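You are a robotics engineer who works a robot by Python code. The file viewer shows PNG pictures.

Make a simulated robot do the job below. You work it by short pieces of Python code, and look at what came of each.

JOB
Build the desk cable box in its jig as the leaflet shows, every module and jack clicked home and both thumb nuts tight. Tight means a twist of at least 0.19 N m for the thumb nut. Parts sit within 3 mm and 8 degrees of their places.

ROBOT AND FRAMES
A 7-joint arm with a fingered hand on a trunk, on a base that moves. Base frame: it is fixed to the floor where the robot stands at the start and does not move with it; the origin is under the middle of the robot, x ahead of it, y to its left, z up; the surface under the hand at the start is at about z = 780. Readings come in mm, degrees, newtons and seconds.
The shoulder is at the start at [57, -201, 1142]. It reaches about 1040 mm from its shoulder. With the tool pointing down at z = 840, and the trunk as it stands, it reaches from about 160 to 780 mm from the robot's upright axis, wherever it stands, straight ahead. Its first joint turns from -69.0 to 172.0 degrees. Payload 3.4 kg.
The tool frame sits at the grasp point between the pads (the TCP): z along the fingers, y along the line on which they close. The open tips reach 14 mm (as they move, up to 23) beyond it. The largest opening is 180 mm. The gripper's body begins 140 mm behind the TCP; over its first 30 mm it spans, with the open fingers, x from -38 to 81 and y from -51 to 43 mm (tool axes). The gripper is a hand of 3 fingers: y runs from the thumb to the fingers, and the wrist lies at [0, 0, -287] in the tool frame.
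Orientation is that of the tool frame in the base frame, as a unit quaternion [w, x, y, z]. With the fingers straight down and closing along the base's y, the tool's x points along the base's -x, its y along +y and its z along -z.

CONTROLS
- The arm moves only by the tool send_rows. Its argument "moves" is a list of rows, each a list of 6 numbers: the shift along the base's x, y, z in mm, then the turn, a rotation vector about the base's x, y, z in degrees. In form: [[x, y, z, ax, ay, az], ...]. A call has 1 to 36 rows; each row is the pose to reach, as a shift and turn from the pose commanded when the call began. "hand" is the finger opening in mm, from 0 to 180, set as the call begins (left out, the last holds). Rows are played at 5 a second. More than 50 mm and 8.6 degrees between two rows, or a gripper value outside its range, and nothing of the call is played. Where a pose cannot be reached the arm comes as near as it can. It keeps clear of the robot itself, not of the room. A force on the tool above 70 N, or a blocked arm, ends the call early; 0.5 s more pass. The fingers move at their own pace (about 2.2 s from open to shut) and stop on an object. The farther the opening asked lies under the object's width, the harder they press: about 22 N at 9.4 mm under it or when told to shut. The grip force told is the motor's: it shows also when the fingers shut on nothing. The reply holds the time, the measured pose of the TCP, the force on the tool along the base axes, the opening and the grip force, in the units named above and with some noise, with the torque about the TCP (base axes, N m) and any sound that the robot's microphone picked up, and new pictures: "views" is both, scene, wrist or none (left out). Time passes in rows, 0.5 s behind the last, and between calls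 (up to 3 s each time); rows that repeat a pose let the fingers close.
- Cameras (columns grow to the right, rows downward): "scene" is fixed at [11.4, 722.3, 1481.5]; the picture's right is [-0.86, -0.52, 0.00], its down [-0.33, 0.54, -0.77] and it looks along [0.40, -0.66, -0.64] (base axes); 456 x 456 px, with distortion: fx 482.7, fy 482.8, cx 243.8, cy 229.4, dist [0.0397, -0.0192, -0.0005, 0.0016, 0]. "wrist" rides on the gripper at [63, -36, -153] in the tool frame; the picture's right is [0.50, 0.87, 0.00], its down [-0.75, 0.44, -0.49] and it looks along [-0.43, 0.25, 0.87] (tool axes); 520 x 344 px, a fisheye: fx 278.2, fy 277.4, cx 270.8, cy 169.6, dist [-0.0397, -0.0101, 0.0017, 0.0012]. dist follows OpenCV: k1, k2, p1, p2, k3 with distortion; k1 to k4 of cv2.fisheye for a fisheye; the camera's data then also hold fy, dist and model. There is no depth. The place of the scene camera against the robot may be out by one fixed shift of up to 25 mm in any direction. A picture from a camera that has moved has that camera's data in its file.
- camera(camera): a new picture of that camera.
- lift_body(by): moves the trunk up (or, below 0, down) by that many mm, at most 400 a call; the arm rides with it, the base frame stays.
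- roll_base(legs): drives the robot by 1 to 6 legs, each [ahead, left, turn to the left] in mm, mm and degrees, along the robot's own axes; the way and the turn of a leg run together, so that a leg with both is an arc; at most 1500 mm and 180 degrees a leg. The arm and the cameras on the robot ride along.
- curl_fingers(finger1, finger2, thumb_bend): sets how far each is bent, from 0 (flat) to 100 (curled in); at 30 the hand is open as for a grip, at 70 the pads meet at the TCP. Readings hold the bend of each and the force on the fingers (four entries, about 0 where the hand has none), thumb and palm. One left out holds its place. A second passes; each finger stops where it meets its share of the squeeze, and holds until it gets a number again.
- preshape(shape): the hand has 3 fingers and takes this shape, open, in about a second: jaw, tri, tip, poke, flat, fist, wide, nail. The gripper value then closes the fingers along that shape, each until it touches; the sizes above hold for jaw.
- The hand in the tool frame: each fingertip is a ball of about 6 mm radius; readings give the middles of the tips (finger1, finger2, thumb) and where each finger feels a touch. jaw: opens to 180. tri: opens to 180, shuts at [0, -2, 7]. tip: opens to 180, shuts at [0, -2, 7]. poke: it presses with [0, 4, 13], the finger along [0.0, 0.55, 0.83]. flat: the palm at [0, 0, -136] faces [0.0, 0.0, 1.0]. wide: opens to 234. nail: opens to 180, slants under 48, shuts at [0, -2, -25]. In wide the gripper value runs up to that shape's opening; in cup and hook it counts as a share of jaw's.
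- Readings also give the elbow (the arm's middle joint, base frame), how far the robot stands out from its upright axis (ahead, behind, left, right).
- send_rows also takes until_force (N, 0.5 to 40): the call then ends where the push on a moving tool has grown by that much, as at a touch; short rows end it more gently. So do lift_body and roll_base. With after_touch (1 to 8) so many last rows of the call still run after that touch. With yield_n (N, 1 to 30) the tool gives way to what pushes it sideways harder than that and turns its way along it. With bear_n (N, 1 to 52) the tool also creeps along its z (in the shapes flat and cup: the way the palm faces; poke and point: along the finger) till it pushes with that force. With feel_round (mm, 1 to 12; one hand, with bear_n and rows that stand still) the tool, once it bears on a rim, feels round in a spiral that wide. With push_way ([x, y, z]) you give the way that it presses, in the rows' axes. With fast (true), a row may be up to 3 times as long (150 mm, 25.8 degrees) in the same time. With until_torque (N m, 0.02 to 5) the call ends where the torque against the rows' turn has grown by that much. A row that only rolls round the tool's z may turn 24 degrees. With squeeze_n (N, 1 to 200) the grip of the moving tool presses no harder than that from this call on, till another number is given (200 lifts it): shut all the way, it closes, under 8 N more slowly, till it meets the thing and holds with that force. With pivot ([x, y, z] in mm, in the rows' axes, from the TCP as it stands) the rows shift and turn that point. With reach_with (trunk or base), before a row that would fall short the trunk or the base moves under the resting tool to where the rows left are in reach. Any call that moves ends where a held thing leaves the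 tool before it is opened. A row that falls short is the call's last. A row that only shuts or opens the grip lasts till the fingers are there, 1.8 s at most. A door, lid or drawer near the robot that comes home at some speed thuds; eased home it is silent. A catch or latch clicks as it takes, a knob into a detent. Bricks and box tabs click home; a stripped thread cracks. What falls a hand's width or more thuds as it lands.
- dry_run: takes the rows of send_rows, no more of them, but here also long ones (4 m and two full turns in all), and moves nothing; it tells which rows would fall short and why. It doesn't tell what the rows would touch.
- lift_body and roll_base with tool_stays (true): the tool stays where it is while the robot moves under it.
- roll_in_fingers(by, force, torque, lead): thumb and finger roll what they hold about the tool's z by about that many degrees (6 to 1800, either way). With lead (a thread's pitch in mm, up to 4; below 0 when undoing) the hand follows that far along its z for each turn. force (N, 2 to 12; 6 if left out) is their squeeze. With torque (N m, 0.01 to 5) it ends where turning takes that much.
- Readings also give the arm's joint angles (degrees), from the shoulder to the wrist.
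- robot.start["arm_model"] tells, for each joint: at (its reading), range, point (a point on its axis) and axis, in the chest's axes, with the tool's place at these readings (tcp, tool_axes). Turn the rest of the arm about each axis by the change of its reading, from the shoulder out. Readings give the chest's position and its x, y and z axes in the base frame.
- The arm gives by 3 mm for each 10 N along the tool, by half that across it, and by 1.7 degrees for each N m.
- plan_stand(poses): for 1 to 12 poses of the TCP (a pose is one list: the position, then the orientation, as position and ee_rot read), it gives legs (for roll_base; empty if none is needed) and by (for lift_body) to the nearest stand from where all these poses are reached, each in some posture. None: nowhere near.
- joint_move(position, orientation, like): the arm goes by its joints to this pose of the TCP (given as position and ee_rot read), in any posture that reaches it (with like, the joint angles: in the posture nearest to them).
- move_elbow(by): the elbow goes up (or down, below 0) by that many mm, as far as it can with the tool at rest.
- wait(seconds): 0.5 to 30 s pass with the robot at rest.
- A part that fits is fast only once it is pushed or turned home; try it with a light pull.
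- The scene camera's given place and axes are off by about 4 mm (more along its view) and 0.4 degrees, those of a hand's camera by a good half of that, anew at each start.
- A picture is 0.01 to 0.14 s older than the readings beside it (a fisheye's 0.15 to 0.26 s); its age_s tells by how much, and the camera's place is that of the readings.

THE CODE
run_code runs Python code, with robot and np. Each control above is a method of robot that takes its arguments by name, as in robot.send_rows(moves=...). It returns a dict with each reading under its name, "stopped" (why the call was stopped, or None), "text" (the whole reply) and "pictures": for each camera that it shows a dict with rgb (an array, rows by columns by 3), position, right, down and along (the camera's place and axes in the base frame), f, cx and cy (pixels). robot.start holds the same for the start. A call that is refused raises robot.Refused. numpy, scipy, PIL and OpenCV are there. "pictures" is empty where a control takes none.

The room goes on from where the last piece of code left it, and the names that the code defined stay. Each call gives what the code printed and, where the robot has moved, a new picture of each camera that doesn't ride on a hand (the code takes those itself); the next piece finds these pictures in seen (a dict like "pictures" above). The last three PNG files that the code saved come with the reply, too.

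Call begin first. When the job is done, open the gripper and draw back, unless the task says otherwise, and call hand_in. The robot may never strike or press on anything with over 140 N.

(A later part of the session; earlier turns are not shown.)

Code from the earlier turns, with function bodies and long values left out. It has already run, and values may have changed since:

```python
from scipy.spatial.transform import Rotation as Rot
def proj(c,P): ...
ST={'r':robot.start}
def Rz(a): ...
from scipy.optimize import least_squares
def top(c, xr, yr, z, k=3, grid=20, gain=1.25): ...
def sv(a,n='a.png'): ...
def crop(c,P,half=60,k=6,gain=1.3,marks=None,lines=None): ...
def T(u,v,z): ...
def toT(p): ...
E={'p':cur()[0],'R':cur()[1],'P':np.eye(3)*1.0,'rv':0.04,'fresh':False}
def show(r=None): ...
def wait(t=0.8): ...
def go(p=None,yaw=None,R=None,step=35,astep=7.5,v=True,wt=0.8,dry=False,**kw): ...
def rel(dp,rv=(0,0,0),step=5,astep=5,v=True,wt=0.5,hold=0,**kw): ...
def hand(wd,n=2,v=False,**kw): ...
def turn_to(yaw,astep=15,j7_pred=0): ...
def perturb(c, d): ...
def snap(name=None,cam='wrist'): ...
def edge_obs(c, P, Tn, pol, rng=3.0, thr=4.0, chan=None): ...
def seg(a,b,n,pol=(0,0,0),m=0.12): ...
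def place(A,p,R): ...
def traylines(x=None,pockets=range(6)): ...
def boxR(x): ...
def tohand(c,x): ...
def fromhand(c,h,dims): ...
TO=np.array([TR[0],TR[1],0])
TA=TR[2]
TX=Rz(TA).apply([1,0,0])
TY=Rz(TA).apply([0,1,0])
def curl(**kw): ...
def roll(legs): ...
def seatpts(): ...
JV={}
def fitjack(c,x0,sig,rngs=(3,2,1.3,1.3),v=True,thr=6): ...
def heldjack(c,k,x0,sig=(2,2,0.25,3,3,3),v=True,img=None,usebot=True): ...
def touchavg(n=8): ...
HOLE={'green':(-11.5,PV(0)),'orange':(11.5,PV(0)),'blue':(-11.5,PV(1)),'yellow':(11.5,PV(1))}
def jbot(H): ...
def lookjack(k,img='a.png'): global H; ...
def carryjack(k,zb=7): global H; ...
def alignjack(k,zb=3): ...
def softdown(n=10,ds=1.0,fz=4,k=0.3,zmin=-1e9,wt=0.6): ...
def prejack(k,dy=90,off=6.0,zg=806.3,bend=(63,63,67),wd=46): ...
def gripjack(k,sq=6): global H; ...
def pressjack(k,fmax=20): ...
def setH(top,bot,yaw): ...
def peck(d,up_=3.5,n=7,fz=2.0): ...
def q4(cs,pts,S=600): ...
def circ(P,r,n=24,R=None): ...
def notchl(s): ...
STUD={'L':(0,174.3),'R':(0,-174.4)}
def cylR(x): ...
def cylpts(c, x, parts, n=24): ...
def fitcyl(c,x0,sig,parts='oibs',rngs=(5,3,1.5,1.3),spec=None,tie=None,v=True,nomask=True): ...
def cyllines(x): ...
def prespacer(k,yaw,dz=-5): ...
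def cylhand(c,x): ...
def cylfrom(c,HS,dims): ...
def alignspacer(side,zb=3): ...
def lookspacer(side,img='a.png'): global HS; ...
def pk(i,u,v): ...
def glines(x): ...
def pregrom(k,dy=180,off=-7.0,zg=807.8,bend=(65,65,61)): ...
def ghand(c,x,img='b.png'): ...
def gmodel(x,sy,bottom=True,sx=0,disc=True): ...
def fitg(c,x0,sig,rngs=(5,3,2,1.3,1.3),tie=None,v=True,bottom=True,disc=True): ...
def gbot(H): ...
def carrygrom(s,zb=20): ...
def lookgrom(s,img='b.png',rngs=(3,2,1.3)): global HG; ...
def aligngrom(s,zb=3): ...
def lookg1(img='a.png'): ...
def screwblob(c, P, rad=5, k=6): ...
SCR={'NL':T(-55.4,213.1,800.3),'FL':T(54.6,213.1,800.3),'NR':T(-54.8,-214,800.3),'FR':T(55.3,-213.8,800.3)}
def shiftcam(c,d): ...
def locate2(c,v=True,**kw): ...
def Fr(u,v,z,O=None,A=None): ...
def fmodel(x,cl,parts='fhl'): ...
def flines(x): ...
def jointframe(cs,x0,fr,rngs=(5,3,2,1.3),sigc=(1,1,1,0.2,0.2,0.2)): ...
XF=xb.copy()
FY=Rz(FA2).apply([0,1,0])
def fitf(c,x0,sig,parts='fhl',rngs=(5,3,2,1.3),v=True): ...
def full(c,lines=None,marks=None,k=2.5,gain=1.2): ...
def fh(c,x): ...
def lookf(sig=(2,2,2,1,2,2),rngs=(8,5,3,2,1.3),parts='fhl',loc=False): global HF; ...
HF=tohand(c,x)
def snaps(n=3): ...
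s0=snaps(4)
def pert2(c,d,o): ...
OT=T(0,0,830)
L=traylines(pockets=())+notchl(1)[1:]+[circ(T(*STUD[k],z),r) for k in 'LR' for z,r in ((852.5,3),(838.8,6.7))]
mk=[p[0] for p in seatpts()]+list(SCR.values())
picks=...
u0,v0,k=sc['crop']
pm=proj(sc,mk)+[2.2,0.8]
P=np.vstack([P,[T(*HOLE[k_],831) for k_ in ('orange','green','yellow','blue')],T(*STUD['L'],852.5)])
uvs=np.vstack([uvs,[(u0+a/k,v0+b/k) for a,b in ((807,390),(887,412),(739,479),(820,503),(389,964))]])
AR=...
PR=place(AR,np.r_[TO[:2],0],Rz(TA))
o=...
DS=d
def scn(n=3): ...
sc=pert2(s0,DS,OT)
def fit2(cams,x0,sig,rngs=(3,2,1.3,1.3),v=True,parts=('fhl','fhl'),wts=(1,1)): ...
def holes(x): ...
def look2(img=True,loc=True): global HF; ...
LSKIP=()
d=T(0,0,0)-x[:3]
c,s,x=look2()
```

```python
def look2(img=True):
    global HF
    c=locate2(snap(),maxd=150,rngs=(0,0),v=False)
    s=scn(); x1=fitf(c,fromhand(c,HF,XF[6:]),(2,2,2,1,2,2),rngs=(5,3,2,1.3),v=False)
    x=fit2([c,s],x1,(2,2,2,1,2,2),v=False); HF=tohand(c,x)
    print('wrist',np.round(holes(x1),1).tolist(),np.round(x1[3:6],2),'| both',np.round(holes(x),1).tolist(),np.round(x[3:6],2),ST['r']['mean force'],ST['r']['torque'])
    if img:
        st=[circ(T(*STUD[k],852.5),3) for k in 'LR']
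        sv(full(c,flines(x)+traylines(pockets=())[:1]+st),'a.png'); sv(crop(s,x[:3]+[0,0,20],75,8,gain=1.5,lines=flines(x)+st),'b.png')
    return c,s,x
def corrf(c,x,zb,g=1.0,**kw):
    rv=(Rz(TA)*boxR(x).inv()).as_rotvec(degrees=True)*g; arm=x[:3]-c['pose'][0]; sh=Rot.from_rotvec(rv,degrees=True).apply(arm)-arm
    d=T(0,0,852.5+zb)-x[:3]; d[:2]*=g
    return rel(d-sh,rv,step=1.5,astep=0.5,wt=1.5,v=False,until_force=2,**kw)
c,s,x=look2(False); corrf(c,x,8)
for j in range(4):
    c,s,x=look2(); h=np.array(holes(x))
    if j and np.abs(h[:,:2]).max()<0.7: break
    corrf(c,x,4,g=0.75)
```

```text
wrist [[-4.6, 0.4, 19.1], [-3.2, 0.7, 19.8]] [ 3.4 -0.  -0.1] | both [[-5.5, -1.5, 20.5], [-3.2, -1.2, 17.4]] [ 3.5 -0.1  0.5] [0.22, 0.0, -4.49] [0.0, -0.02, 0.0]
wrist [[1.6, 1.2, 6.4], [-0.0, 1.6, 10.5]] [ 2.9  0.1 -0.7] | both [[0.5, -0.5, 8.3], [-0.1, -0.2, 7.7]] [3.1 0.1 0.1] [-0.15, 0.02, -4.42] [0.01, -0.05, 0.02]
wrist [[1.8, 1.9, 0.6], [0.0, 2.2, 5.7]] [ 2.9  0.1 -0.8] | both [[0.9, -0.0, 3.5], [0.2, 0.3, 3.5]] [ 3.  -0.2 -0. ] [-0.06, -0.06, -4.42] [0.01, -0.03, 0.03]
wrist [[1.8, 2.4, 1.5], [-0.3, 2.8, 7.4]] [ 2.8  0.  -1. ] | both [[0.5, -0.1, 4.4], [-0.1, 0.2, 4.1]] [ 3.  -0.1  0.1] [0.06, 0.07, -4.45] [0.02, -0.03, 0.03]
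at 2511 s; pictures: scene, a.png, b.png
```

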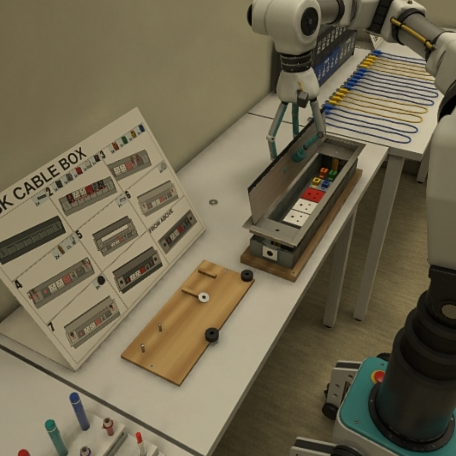

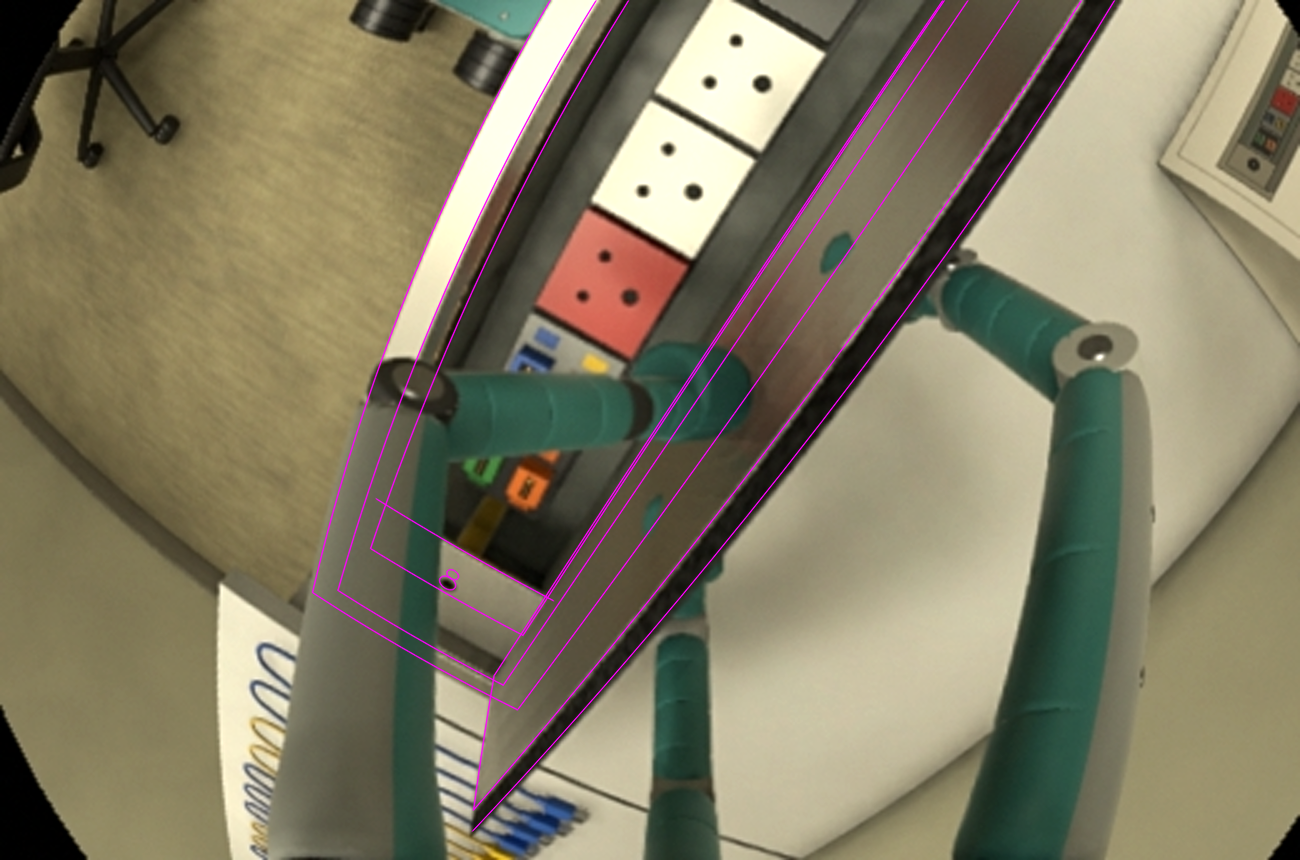

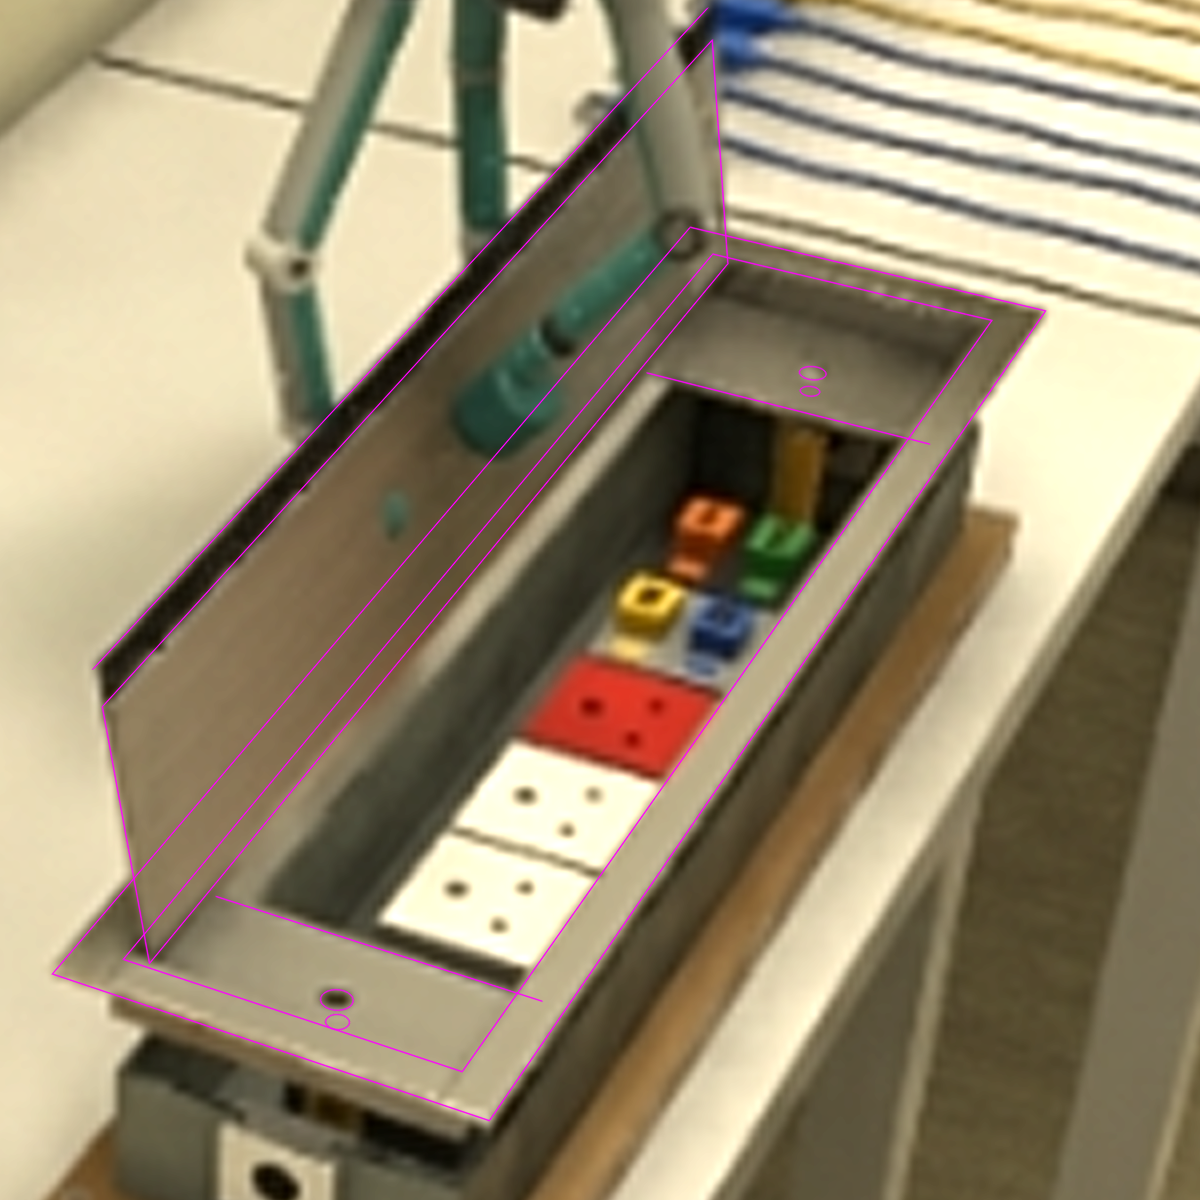

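```python
for j in range(5):
    rel([0,0,-1.8],step=1,wt=1.0,v=False); c,s,x=look2(j==4); F=ST['r']['mean force']
    if F[2]>-3.3 or abs(x[5])>0.7: look2(); break
```

```text
wrist [[1.8, 3.0, 0.6], [-0.2, 3.3, 5.6]] [ 2.8 -0.  -0.8] | both [[0.8, 0.5, 3.0], [-0.2, 0.8, 3.1]] [ 3.  -0.2 -0. ] [-0.06, -0.18, -4.57] [-0.02, -0.05, 0.0]
wrist [[1.9, 2.6, -1.2], [-0.2, 3.0, 3.7]] [ 2.8 -0.1 -0.8] | both [[0.9, 0.3, 1.2], [-0.2, 0.6, 1.1]] [ 3.  -0.3  0. ] [-0.28, 0.01, -4.66] [-0.02, -0.03, -0.01]
wrist [[1.4, 1.3, -3.7], [-0.0, 1.7, 0.7]] [ 2.9 -0.1 -0.7] | both [[0.4, -0.7, -1.8], [-0.1, -0.4, -1.3]] [ 3.1 -0.2 -0.1] [-0.16, 0.01, -4.3] [-0.02, -0.05, 0.04]
wrist [[1.2, 1.9, -5.2], [0.2, 2.2, -1.7]] [ 3.  -0.1 -0.6] | both [[0.5, 0.2, -3.7], [0.0, 0.5, -3.2]] [ 3.1 -0.2 -0.1] [-0.25, -0.36, -4.37] [0.01, -0.04, 0.02]
wrist [[1.4, 2.3, -6.0], [0.2, 2.6, -2.4]] [ 3.   0.2 -0.6] | both [[0.5, 0.3, -4.4], [0.3, 0.6, -4.8]] [3.1 0.1 0.1] [-0.18, 0.22, -4.62] [0.0, -0.03, -0.02]
at 2519 s; pictures: scene, a.png, b.png
```

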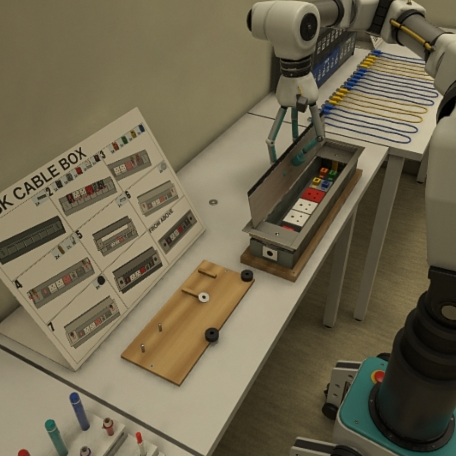

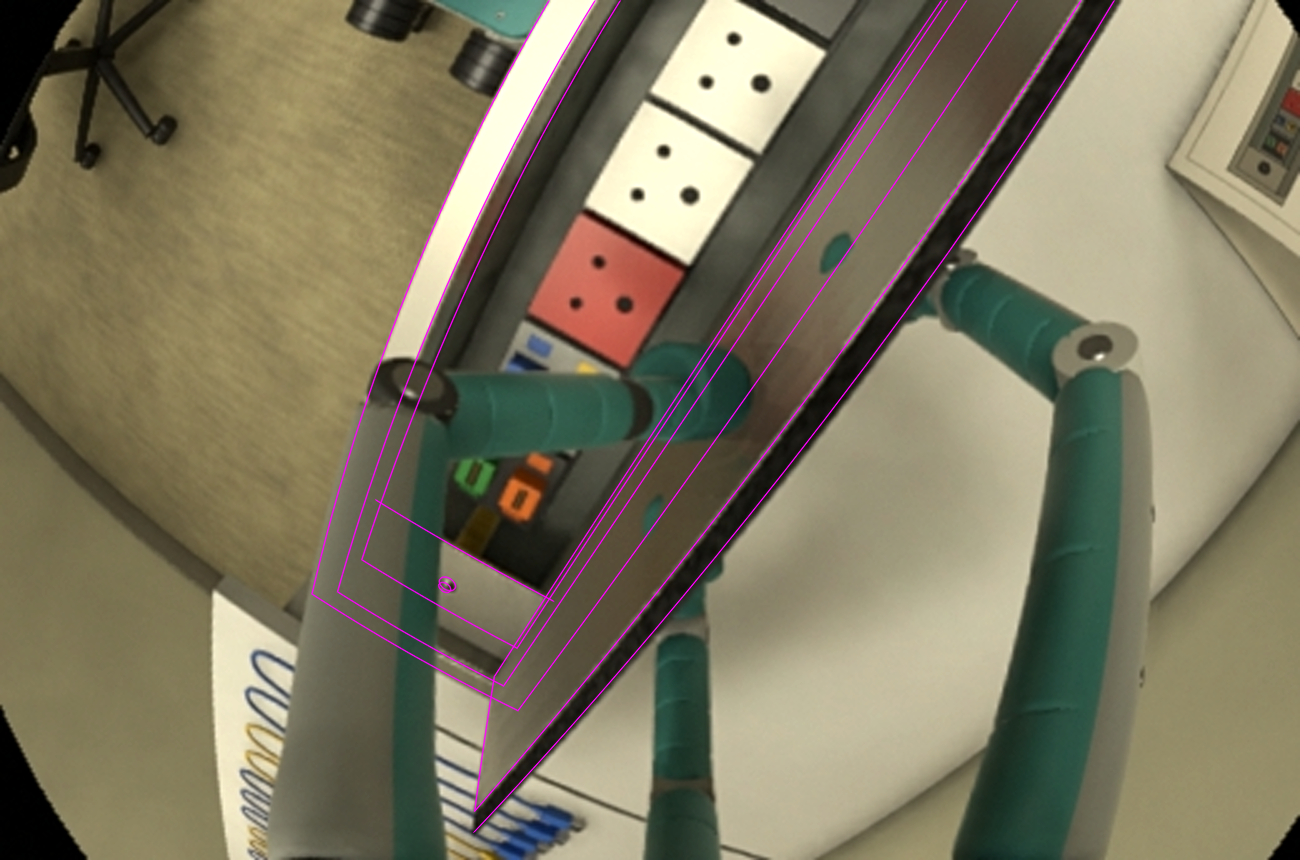

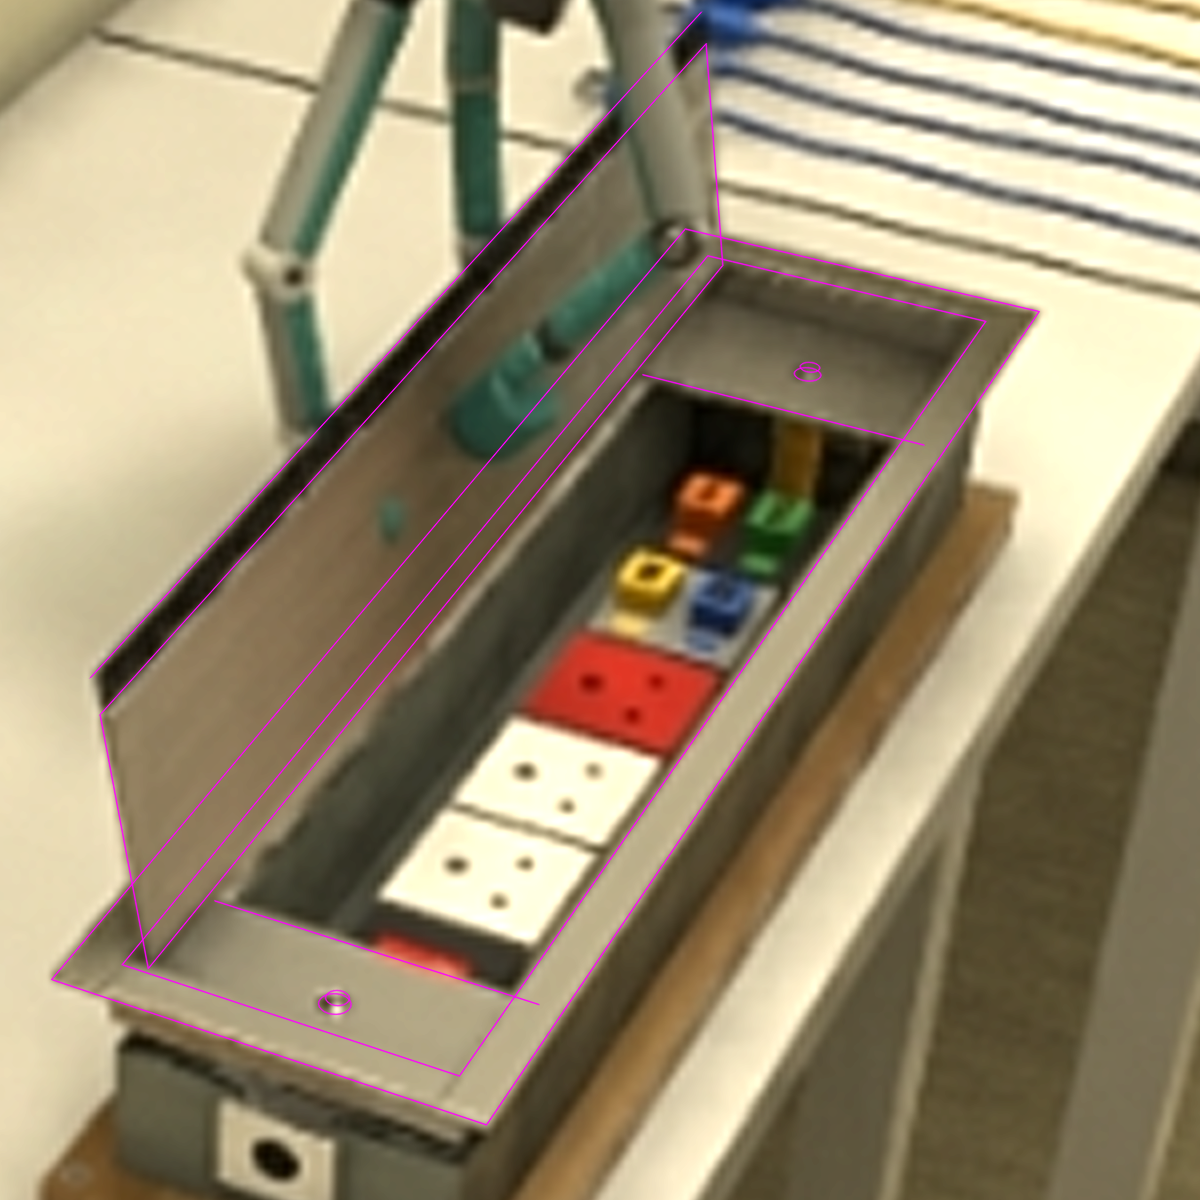

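```python
for j in range(9):
    rel([0,0,-1.8],step=1,wt=0.8,v=False); c,s,x=look2(False); F=ST['r']['mean force']
    if F[2]>-0.8: break
c,s,x=look2()
```

```text
wrist [[1.4, 0.9, -7.9], [0.4, 1.2, -4.1]] [ 3.   0.3 -0.6] | both [[0.6, -1.0, -6.3], [0.2, -0.7, -6.2]] [ 3.1  0.2 -0. ] [0.06, 0.01, -4.16] [0.01, 0.02, 0.01]
wrist [[1.4, 1.1, -9.9], [-0.1, 1.5, -6.4]] [ 2.9 -0.3 -0.6] | both [[0.6, -0.7, -8.8], [-0.2, -0.4, -8.1]] [ 3.  -0.3 -0.1] [-0.13, -0.22, -4.05] [0.02, -0.02, 0.02]
wrist [[1.2, 0.7, -11.7], [-0.6, 1.0, -8.3]] [ 2.9 -0.2 -0.6] | both [[0.3, -1.4, -10.6], [-0.8, -1.1, -10.1]] [ 3.  -0.2 -0.1] [-0.18, 0.19, -4.5] [0.01, -0.04, 0.0]
wrist [[1.1, 1.6, -12.6], [-0.3, 1.9, -9.2]] [ 2.9 -0.3 -0.6] | both [[0.4, -0.6, -11.7], [-0.5, -0.3, -10.8]] [ 3.  -0.2 -0.1] [0.01, 0.0, -4.39] [0.0, -0.04, -0.02]
wrist [[0.5, 2.2, -16.0], [-1.9, 2.6, -10.6]] [ 2.8  0.5 -0.9] | both [[-0.4, -0.4, -13.2], [-1.4, -0.1, -13.2]] [3.  0.2 0. ] [0.07, -0.27, -4.05] [0.0, -0.03, 0.0]
wrist [[0.3, 0.9, -13.5], [-1.3, 1.2, -11.4]] [ 2.9  0.7 -0.3] | both [[-0.3, 0.1, -12.1], [-1.4, 0.4, -12.7]] [3.  0.5 0.1] [0.19, -1.35, 1.84] [-0.02, -0.15, 0.01]
wrist [[0.3, 1.3, -13.6], [-1.4, 1.6, -11.2]] [ 2.9  0.7 -0.4] | both [[-0.3, -0.1, -12.3], [-1.4, 0.2, -12.8]] [3.  0.6 0.1] [0.19, -1.35, 1.84] [-0.02, -0.15, 0.01]
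at 2528 s; pictures: scene, a.png, b.png
```

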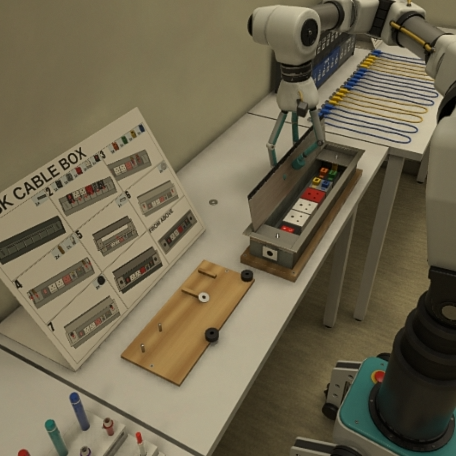

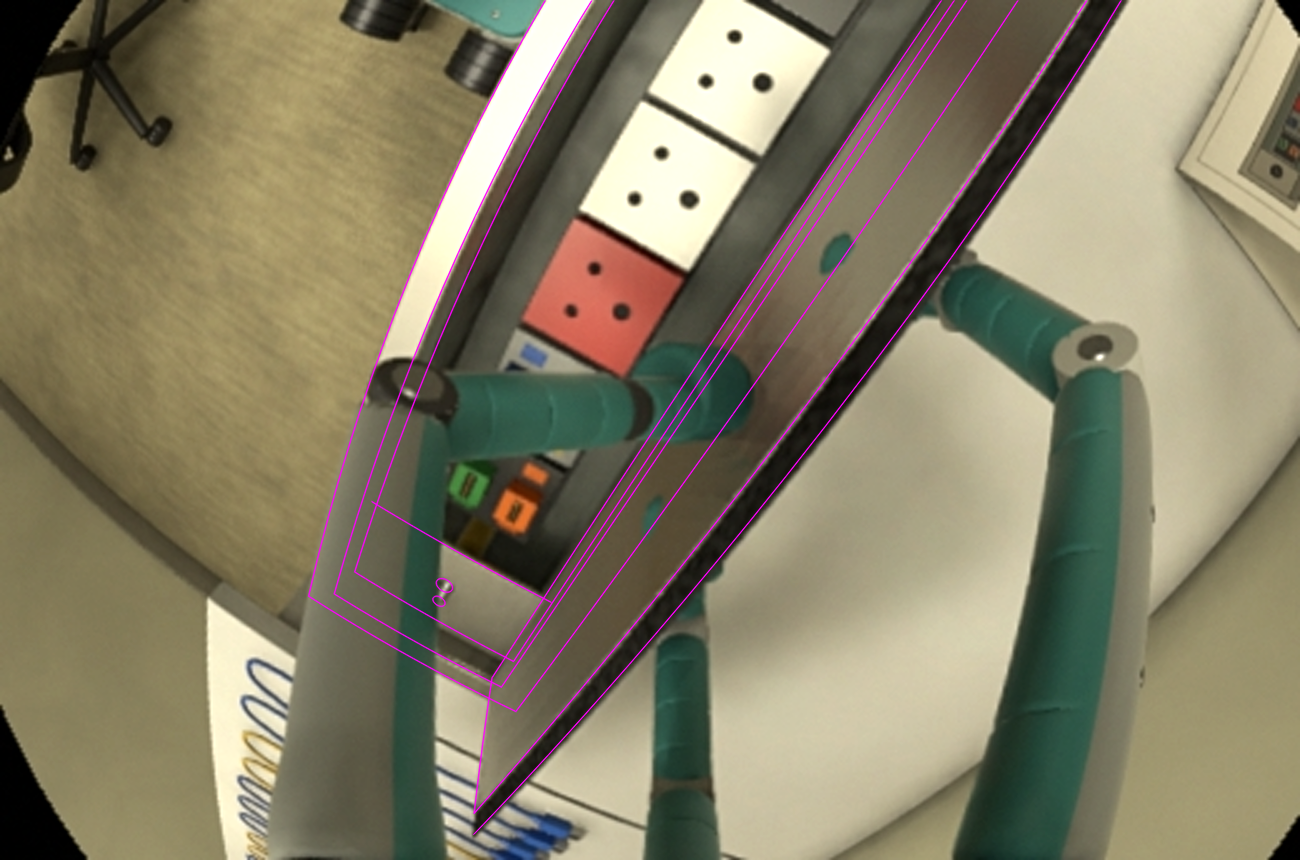

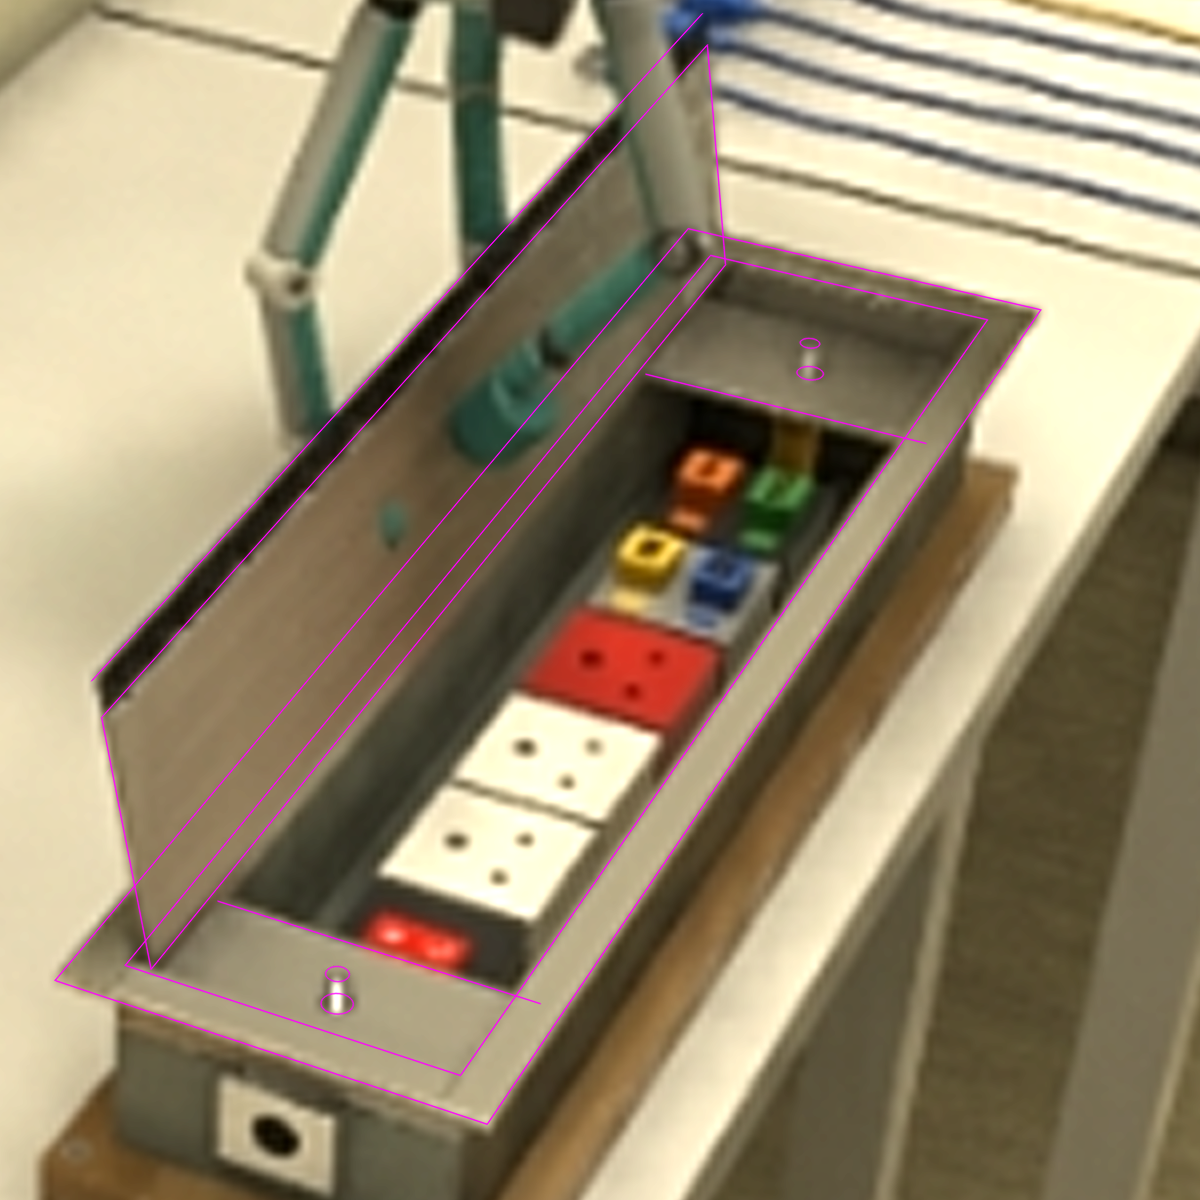

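```python
rel([0,0,0.8],wt=0.5,v=False)
for b in (78,74,65):
    curl(thumb_bend=b); r=wait(0.5); print(r['finger forces'],r['mean force'])
rel(9*TX,step=2,until_force=2,wt=0.5,v=False); rel(10*TX+[0,0,70],step=3,until_force=2,wt=0.5,v=False)
rel([0,0,20],step=5,v=False); go(None,273.2,v=False); hand(70); wait(0.5); show()
s=scn(); x=fitf(s,np.r_[T(0,0,839),TA,0,0,XF[6:]],(1,1,1,0.3,1,0.2),rngs=(2,1.3,1.3)); print(holes(x))
sv(crop(s,x[:3]+[0,0,20],75,8,gain=1.5),'b.png')
JV['st']=[]
for v_ in (-174,174):
    go(T(-10,v_,985),v=False,wt=0.5); go(T(-15,v_,900),273.2,v=False,wt=1.2,until_force=2.5,step=8); JV['st'].append(snap()); go(T(-15,v_,985),v=False,wt=0.5)
sv(np.hstack([crop(c,T(0,v_,845),60,5,gain=1.3,marks=[T(0,v_,852.5)]) for c,v_ in zip(JV['st'],(-174.4,174.3))]),'a.png')
```

```text
[2.1, 2.0, 0.0, 0.1, 0.0, 0.1] [3.62, -0.33, -1.19]
[1.3, 0.2, 0.1, 0.0, 0.0, 0.0] [1.69, -0.26, -0.01]
[0.3, 0.7, 0.1, 0.0, 0.0, 0.0] [1.65, -0.21, 0.02]
t=2546.9 est=[ 398.3 -108.1  992.8] rd=[ 399.  -108.3  992.1] T=[ 49.3  -0.  992.8] ypr=[-86.8   0.    0. ] F=[0.  0.9 0. ] M=[0.0, 0.03, -0.01] w=69.4 g=0.0 ff=[0.1, 0.1, 0.0, 0.0, 0.0, 0.0] j7=-108.3 mean force: [-0.12, 0.14, 0.17]
f [348.25, -111.86, 838.48, 3.16, -1.11, 0.07] n 154 res 0.32
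[array([ -0.8,  -1.1, -13.8]), array([ -0.8,  -0.8, -14.2])]
at 2566 s; pictures: scene, b.png, a.png
```

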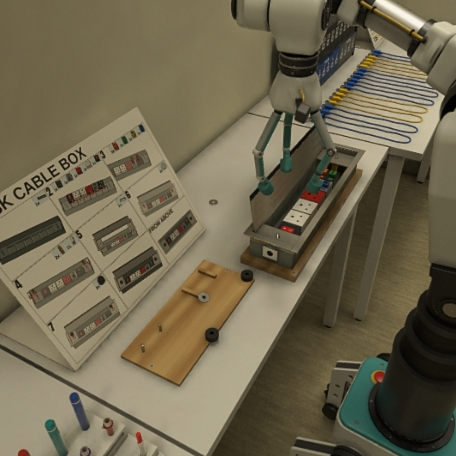

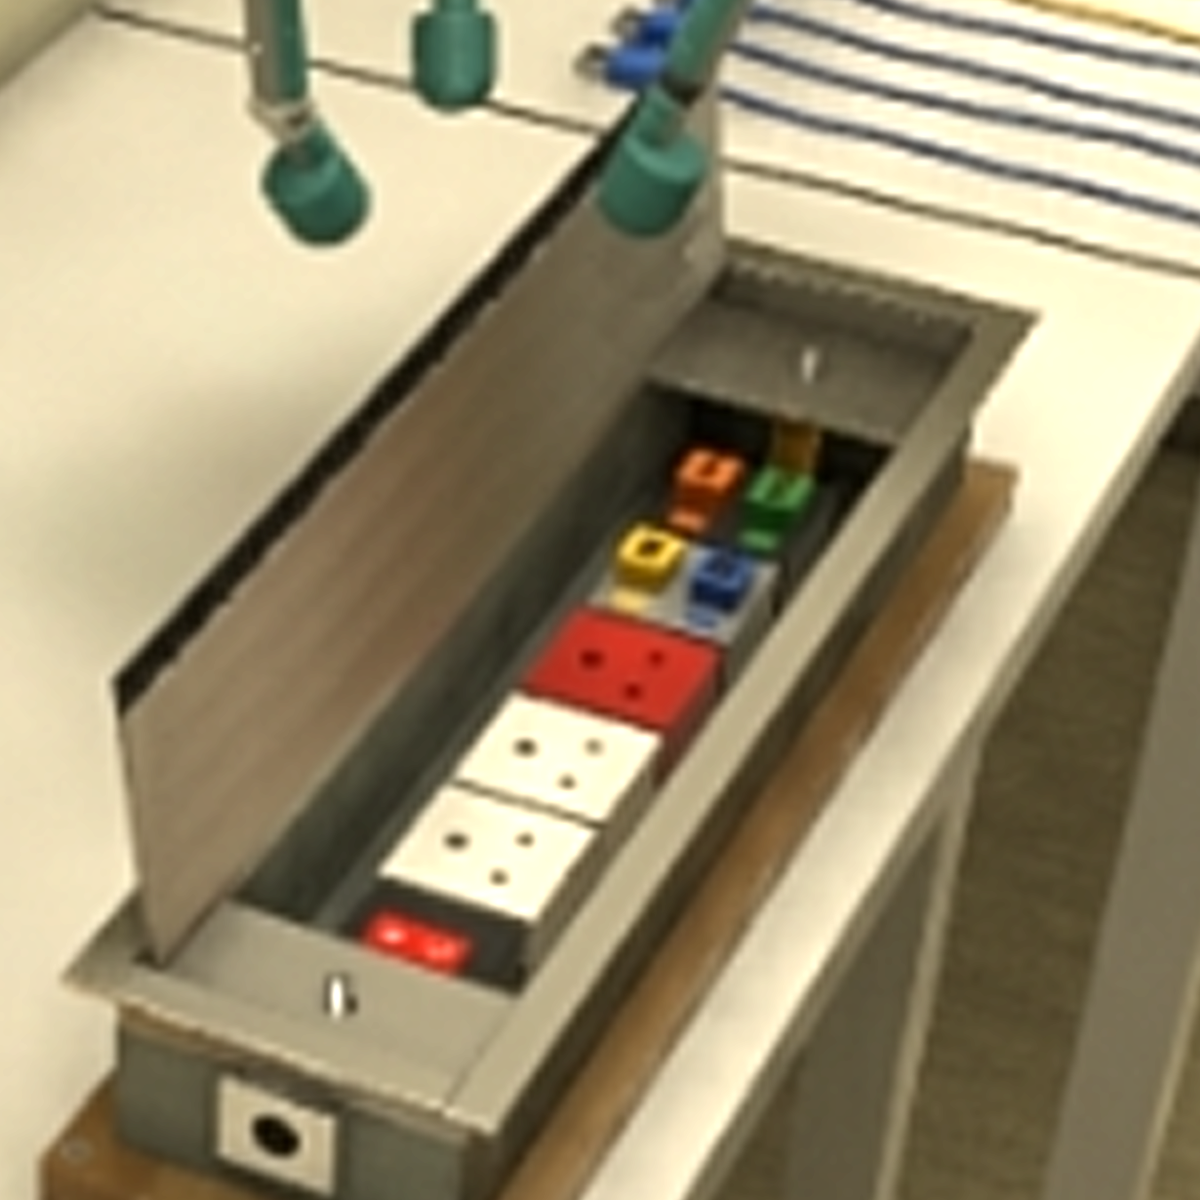

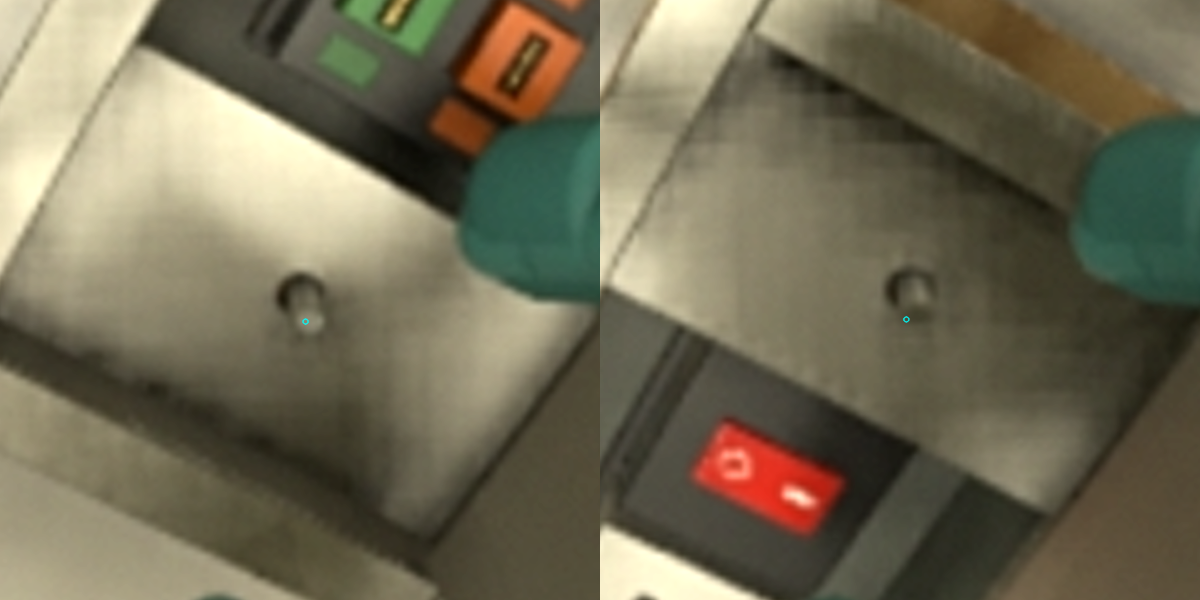

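```python
s=scn(4)
x0=np.r_[T(-0.8,-0.5,839),TA,0,0,XF[6:]]
xs_=fitf(s,x0,(1,1,1,0.3,1.5,0.2),rngs=(1.5,1.3,1.3),parts='fh'); print(holes(xs_))
for c in JV['st']:
    c2=locate2(c,maxd=150,rngs=(0,0)); xw=fitf(c2,x0,(1.5,1.5,1.5,0.3,1.5,0.2),rngs=(3,2,1.3),parts='fh'); print(holes(xw))
    xw=fitf(c2,x0,(1.5,1.5,1.5,0.3,1.5,0.2),rngs=(3,2,1.3),parts='fhl'); print(holes(xw))
sv(crop(s,T(0,190,835),30,18,gain=1.6,lines=flines(x0)),'a.png'); sv(crop(s,T(0,190,835),30,18,gain=1.6),'b.png')
```

```text
f [348.3, -111.52, 839.11, 3.21, -1.07, 0.11] n 105 res 0.25
[array([ -0.9,  -0.8, -13.1]), array([ -0.6,  -0.5, -13.7])]
locate [-0.52, -0.26, -1.02, -0.11, 0.02, -0.0] edges 0 0 pts 6 0.16
f [348.52, -110.47, 840.49, 2.91, 0.35, -0.11] n 42 res 0.25
[array([  0.3,   0.3, -12.4]), array([ -1.3,   0.6, -11.7])]
f [348.65, -111.18, 838.79, 3.12, -1.09, -0.07] n 63 res 0.24
[array([ -0.3,  -0.4, -13.9]), array([ -0.5,  -0.1, -13.5])]
screws [[-1.0, -2.2]] locate [0.0, 0.0, 0.0, 0.0, 0.0, 0.0] edges 0 0 pts 0 
f [348.03, -112.15, 839.09, 3.0, -0.08, -0.1] n 84 res 0.27
[array([ -0.6,  -1.4, -13.7]), array([ -1.5,  -1.1, -13.1])]
f [348.09, -112.27, 838.79, 2.97, -0.41, -0.21] n 110 res 0.29
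[array([ -0.4,  -1.5, -14.4]), array([ -1.6,  -1.2, -13.1])]
at 2566 s; pictures: a.png, b.png
```

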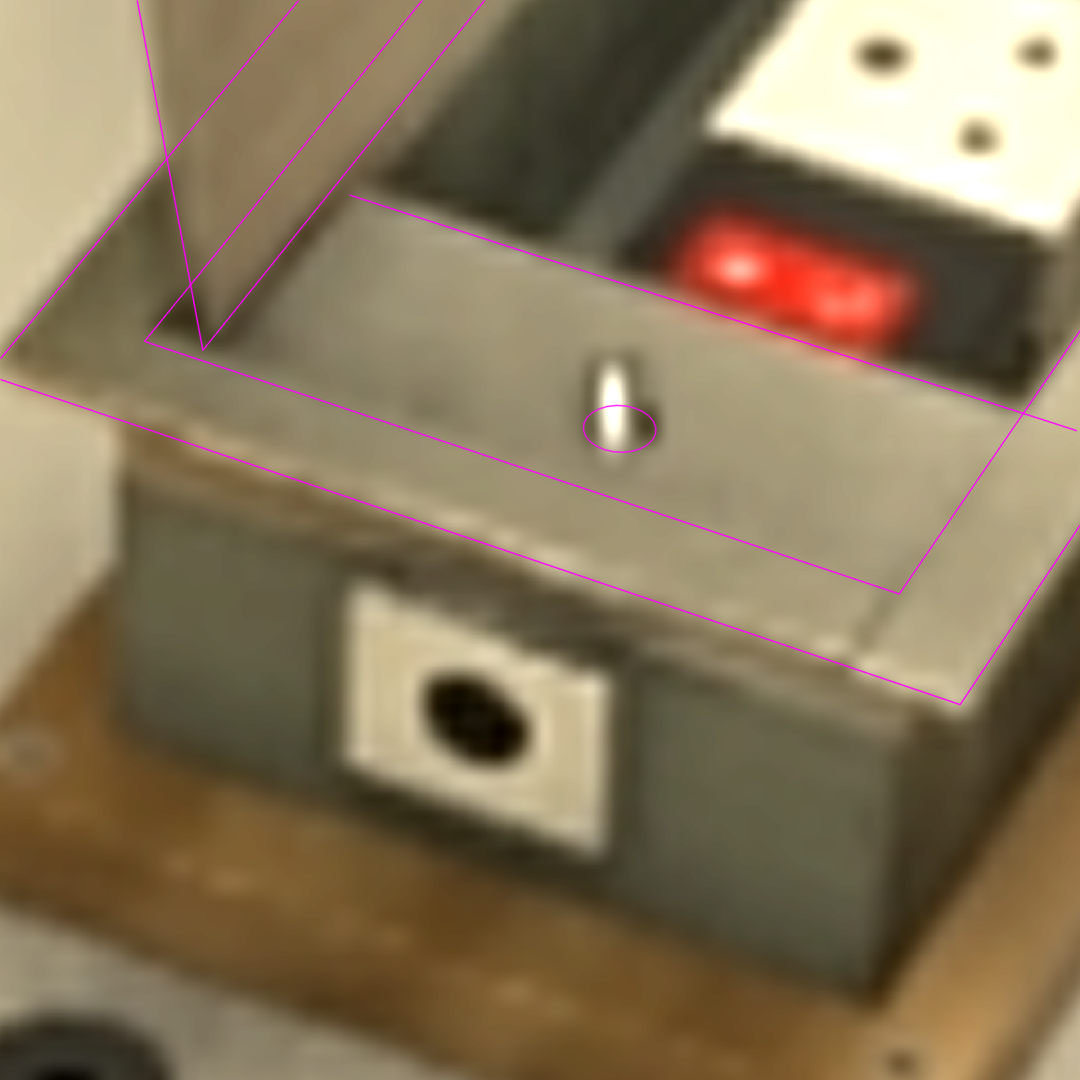

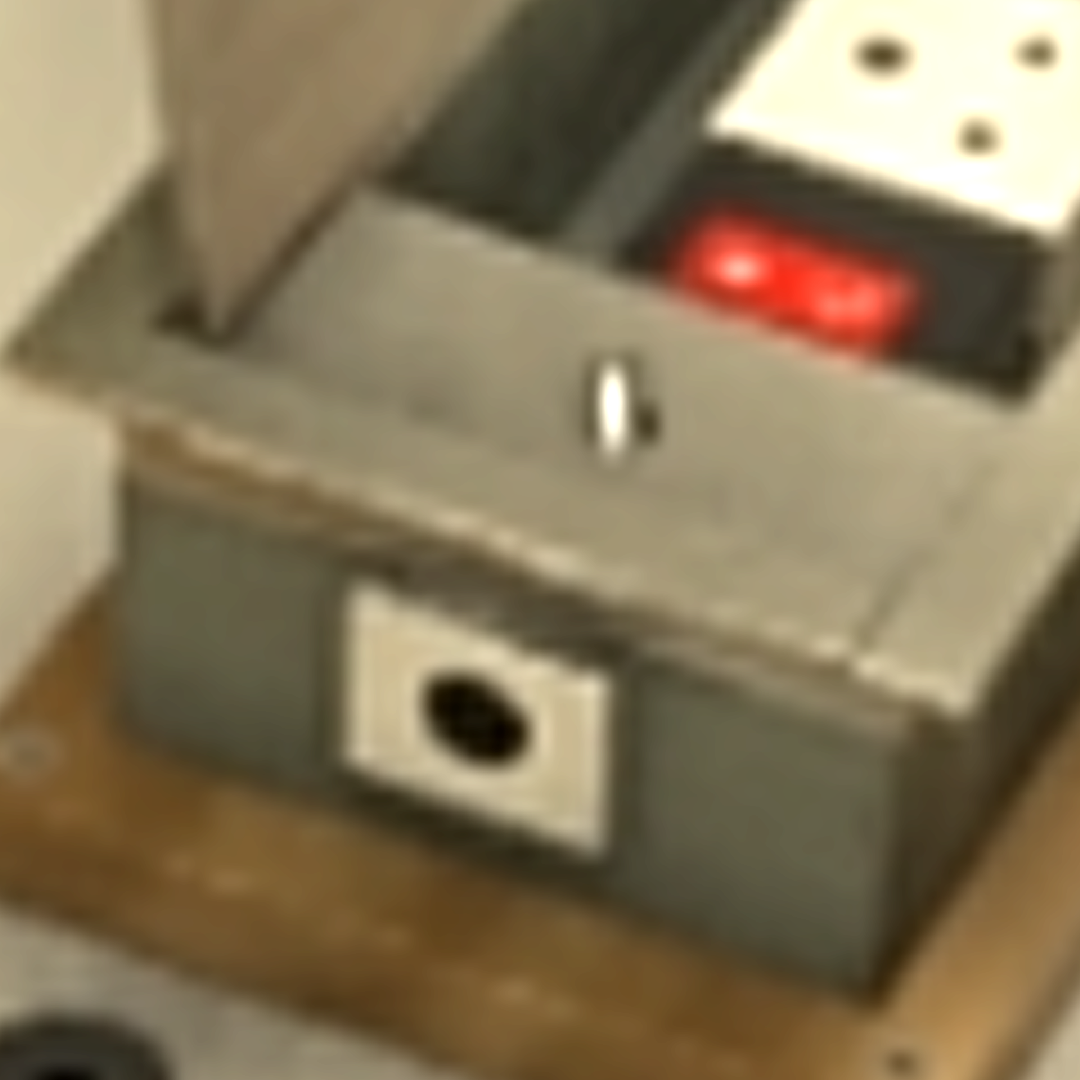

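```python
hand(80); go([340,150,985],v=False); turn_to(183)
def views2(name,p,yaws,z,zs=890):
    JV[name]=[]
    go([*p[:2],max(zs,E['p'][2])],v=False,wt=0.5)
    for yw in yaws:
        turn_to(yw); go([*p[:2],z],yw,v=False,wt=1.2,step=15,until_force=3); JV[name].append(snap())
    go([*p[:2],zs],v=False,wt=0.5)
views2('nb',[365,255],(183,273,93,20),850,zs=860)
ims=[[crop(c,P,24,7,gain=1.3) for c in JV['nb']] for P in ([402,241,791],[338.7,307.2,794],[360.8,148.3,794])]
sv(np.vstack([np.hstack(r_) for r_ in ims]),'a.png')
sv(top(JV['nb'][0],(300,470),(120,380),787,k=4),'b.png'); show()
```

```text
t=2598.2 est=[364.9 255.  860.1] rd=[363.8 255.5 860.7] T=[ 36.  364.4 860.1] ypr=[20. -0.  0.] F=[ 0.  -0.9  0.5] M=[-0.02, -0.02, 0.0] w=79.2 g=0.1 ff=[0.0, 0.0, 0.0, 0.0, 0.1, 0.0] j7=151.7 mean force: [0.06, -0.03, -0.04]
at 2598 s; pictures: scene, a.png, b.png
```

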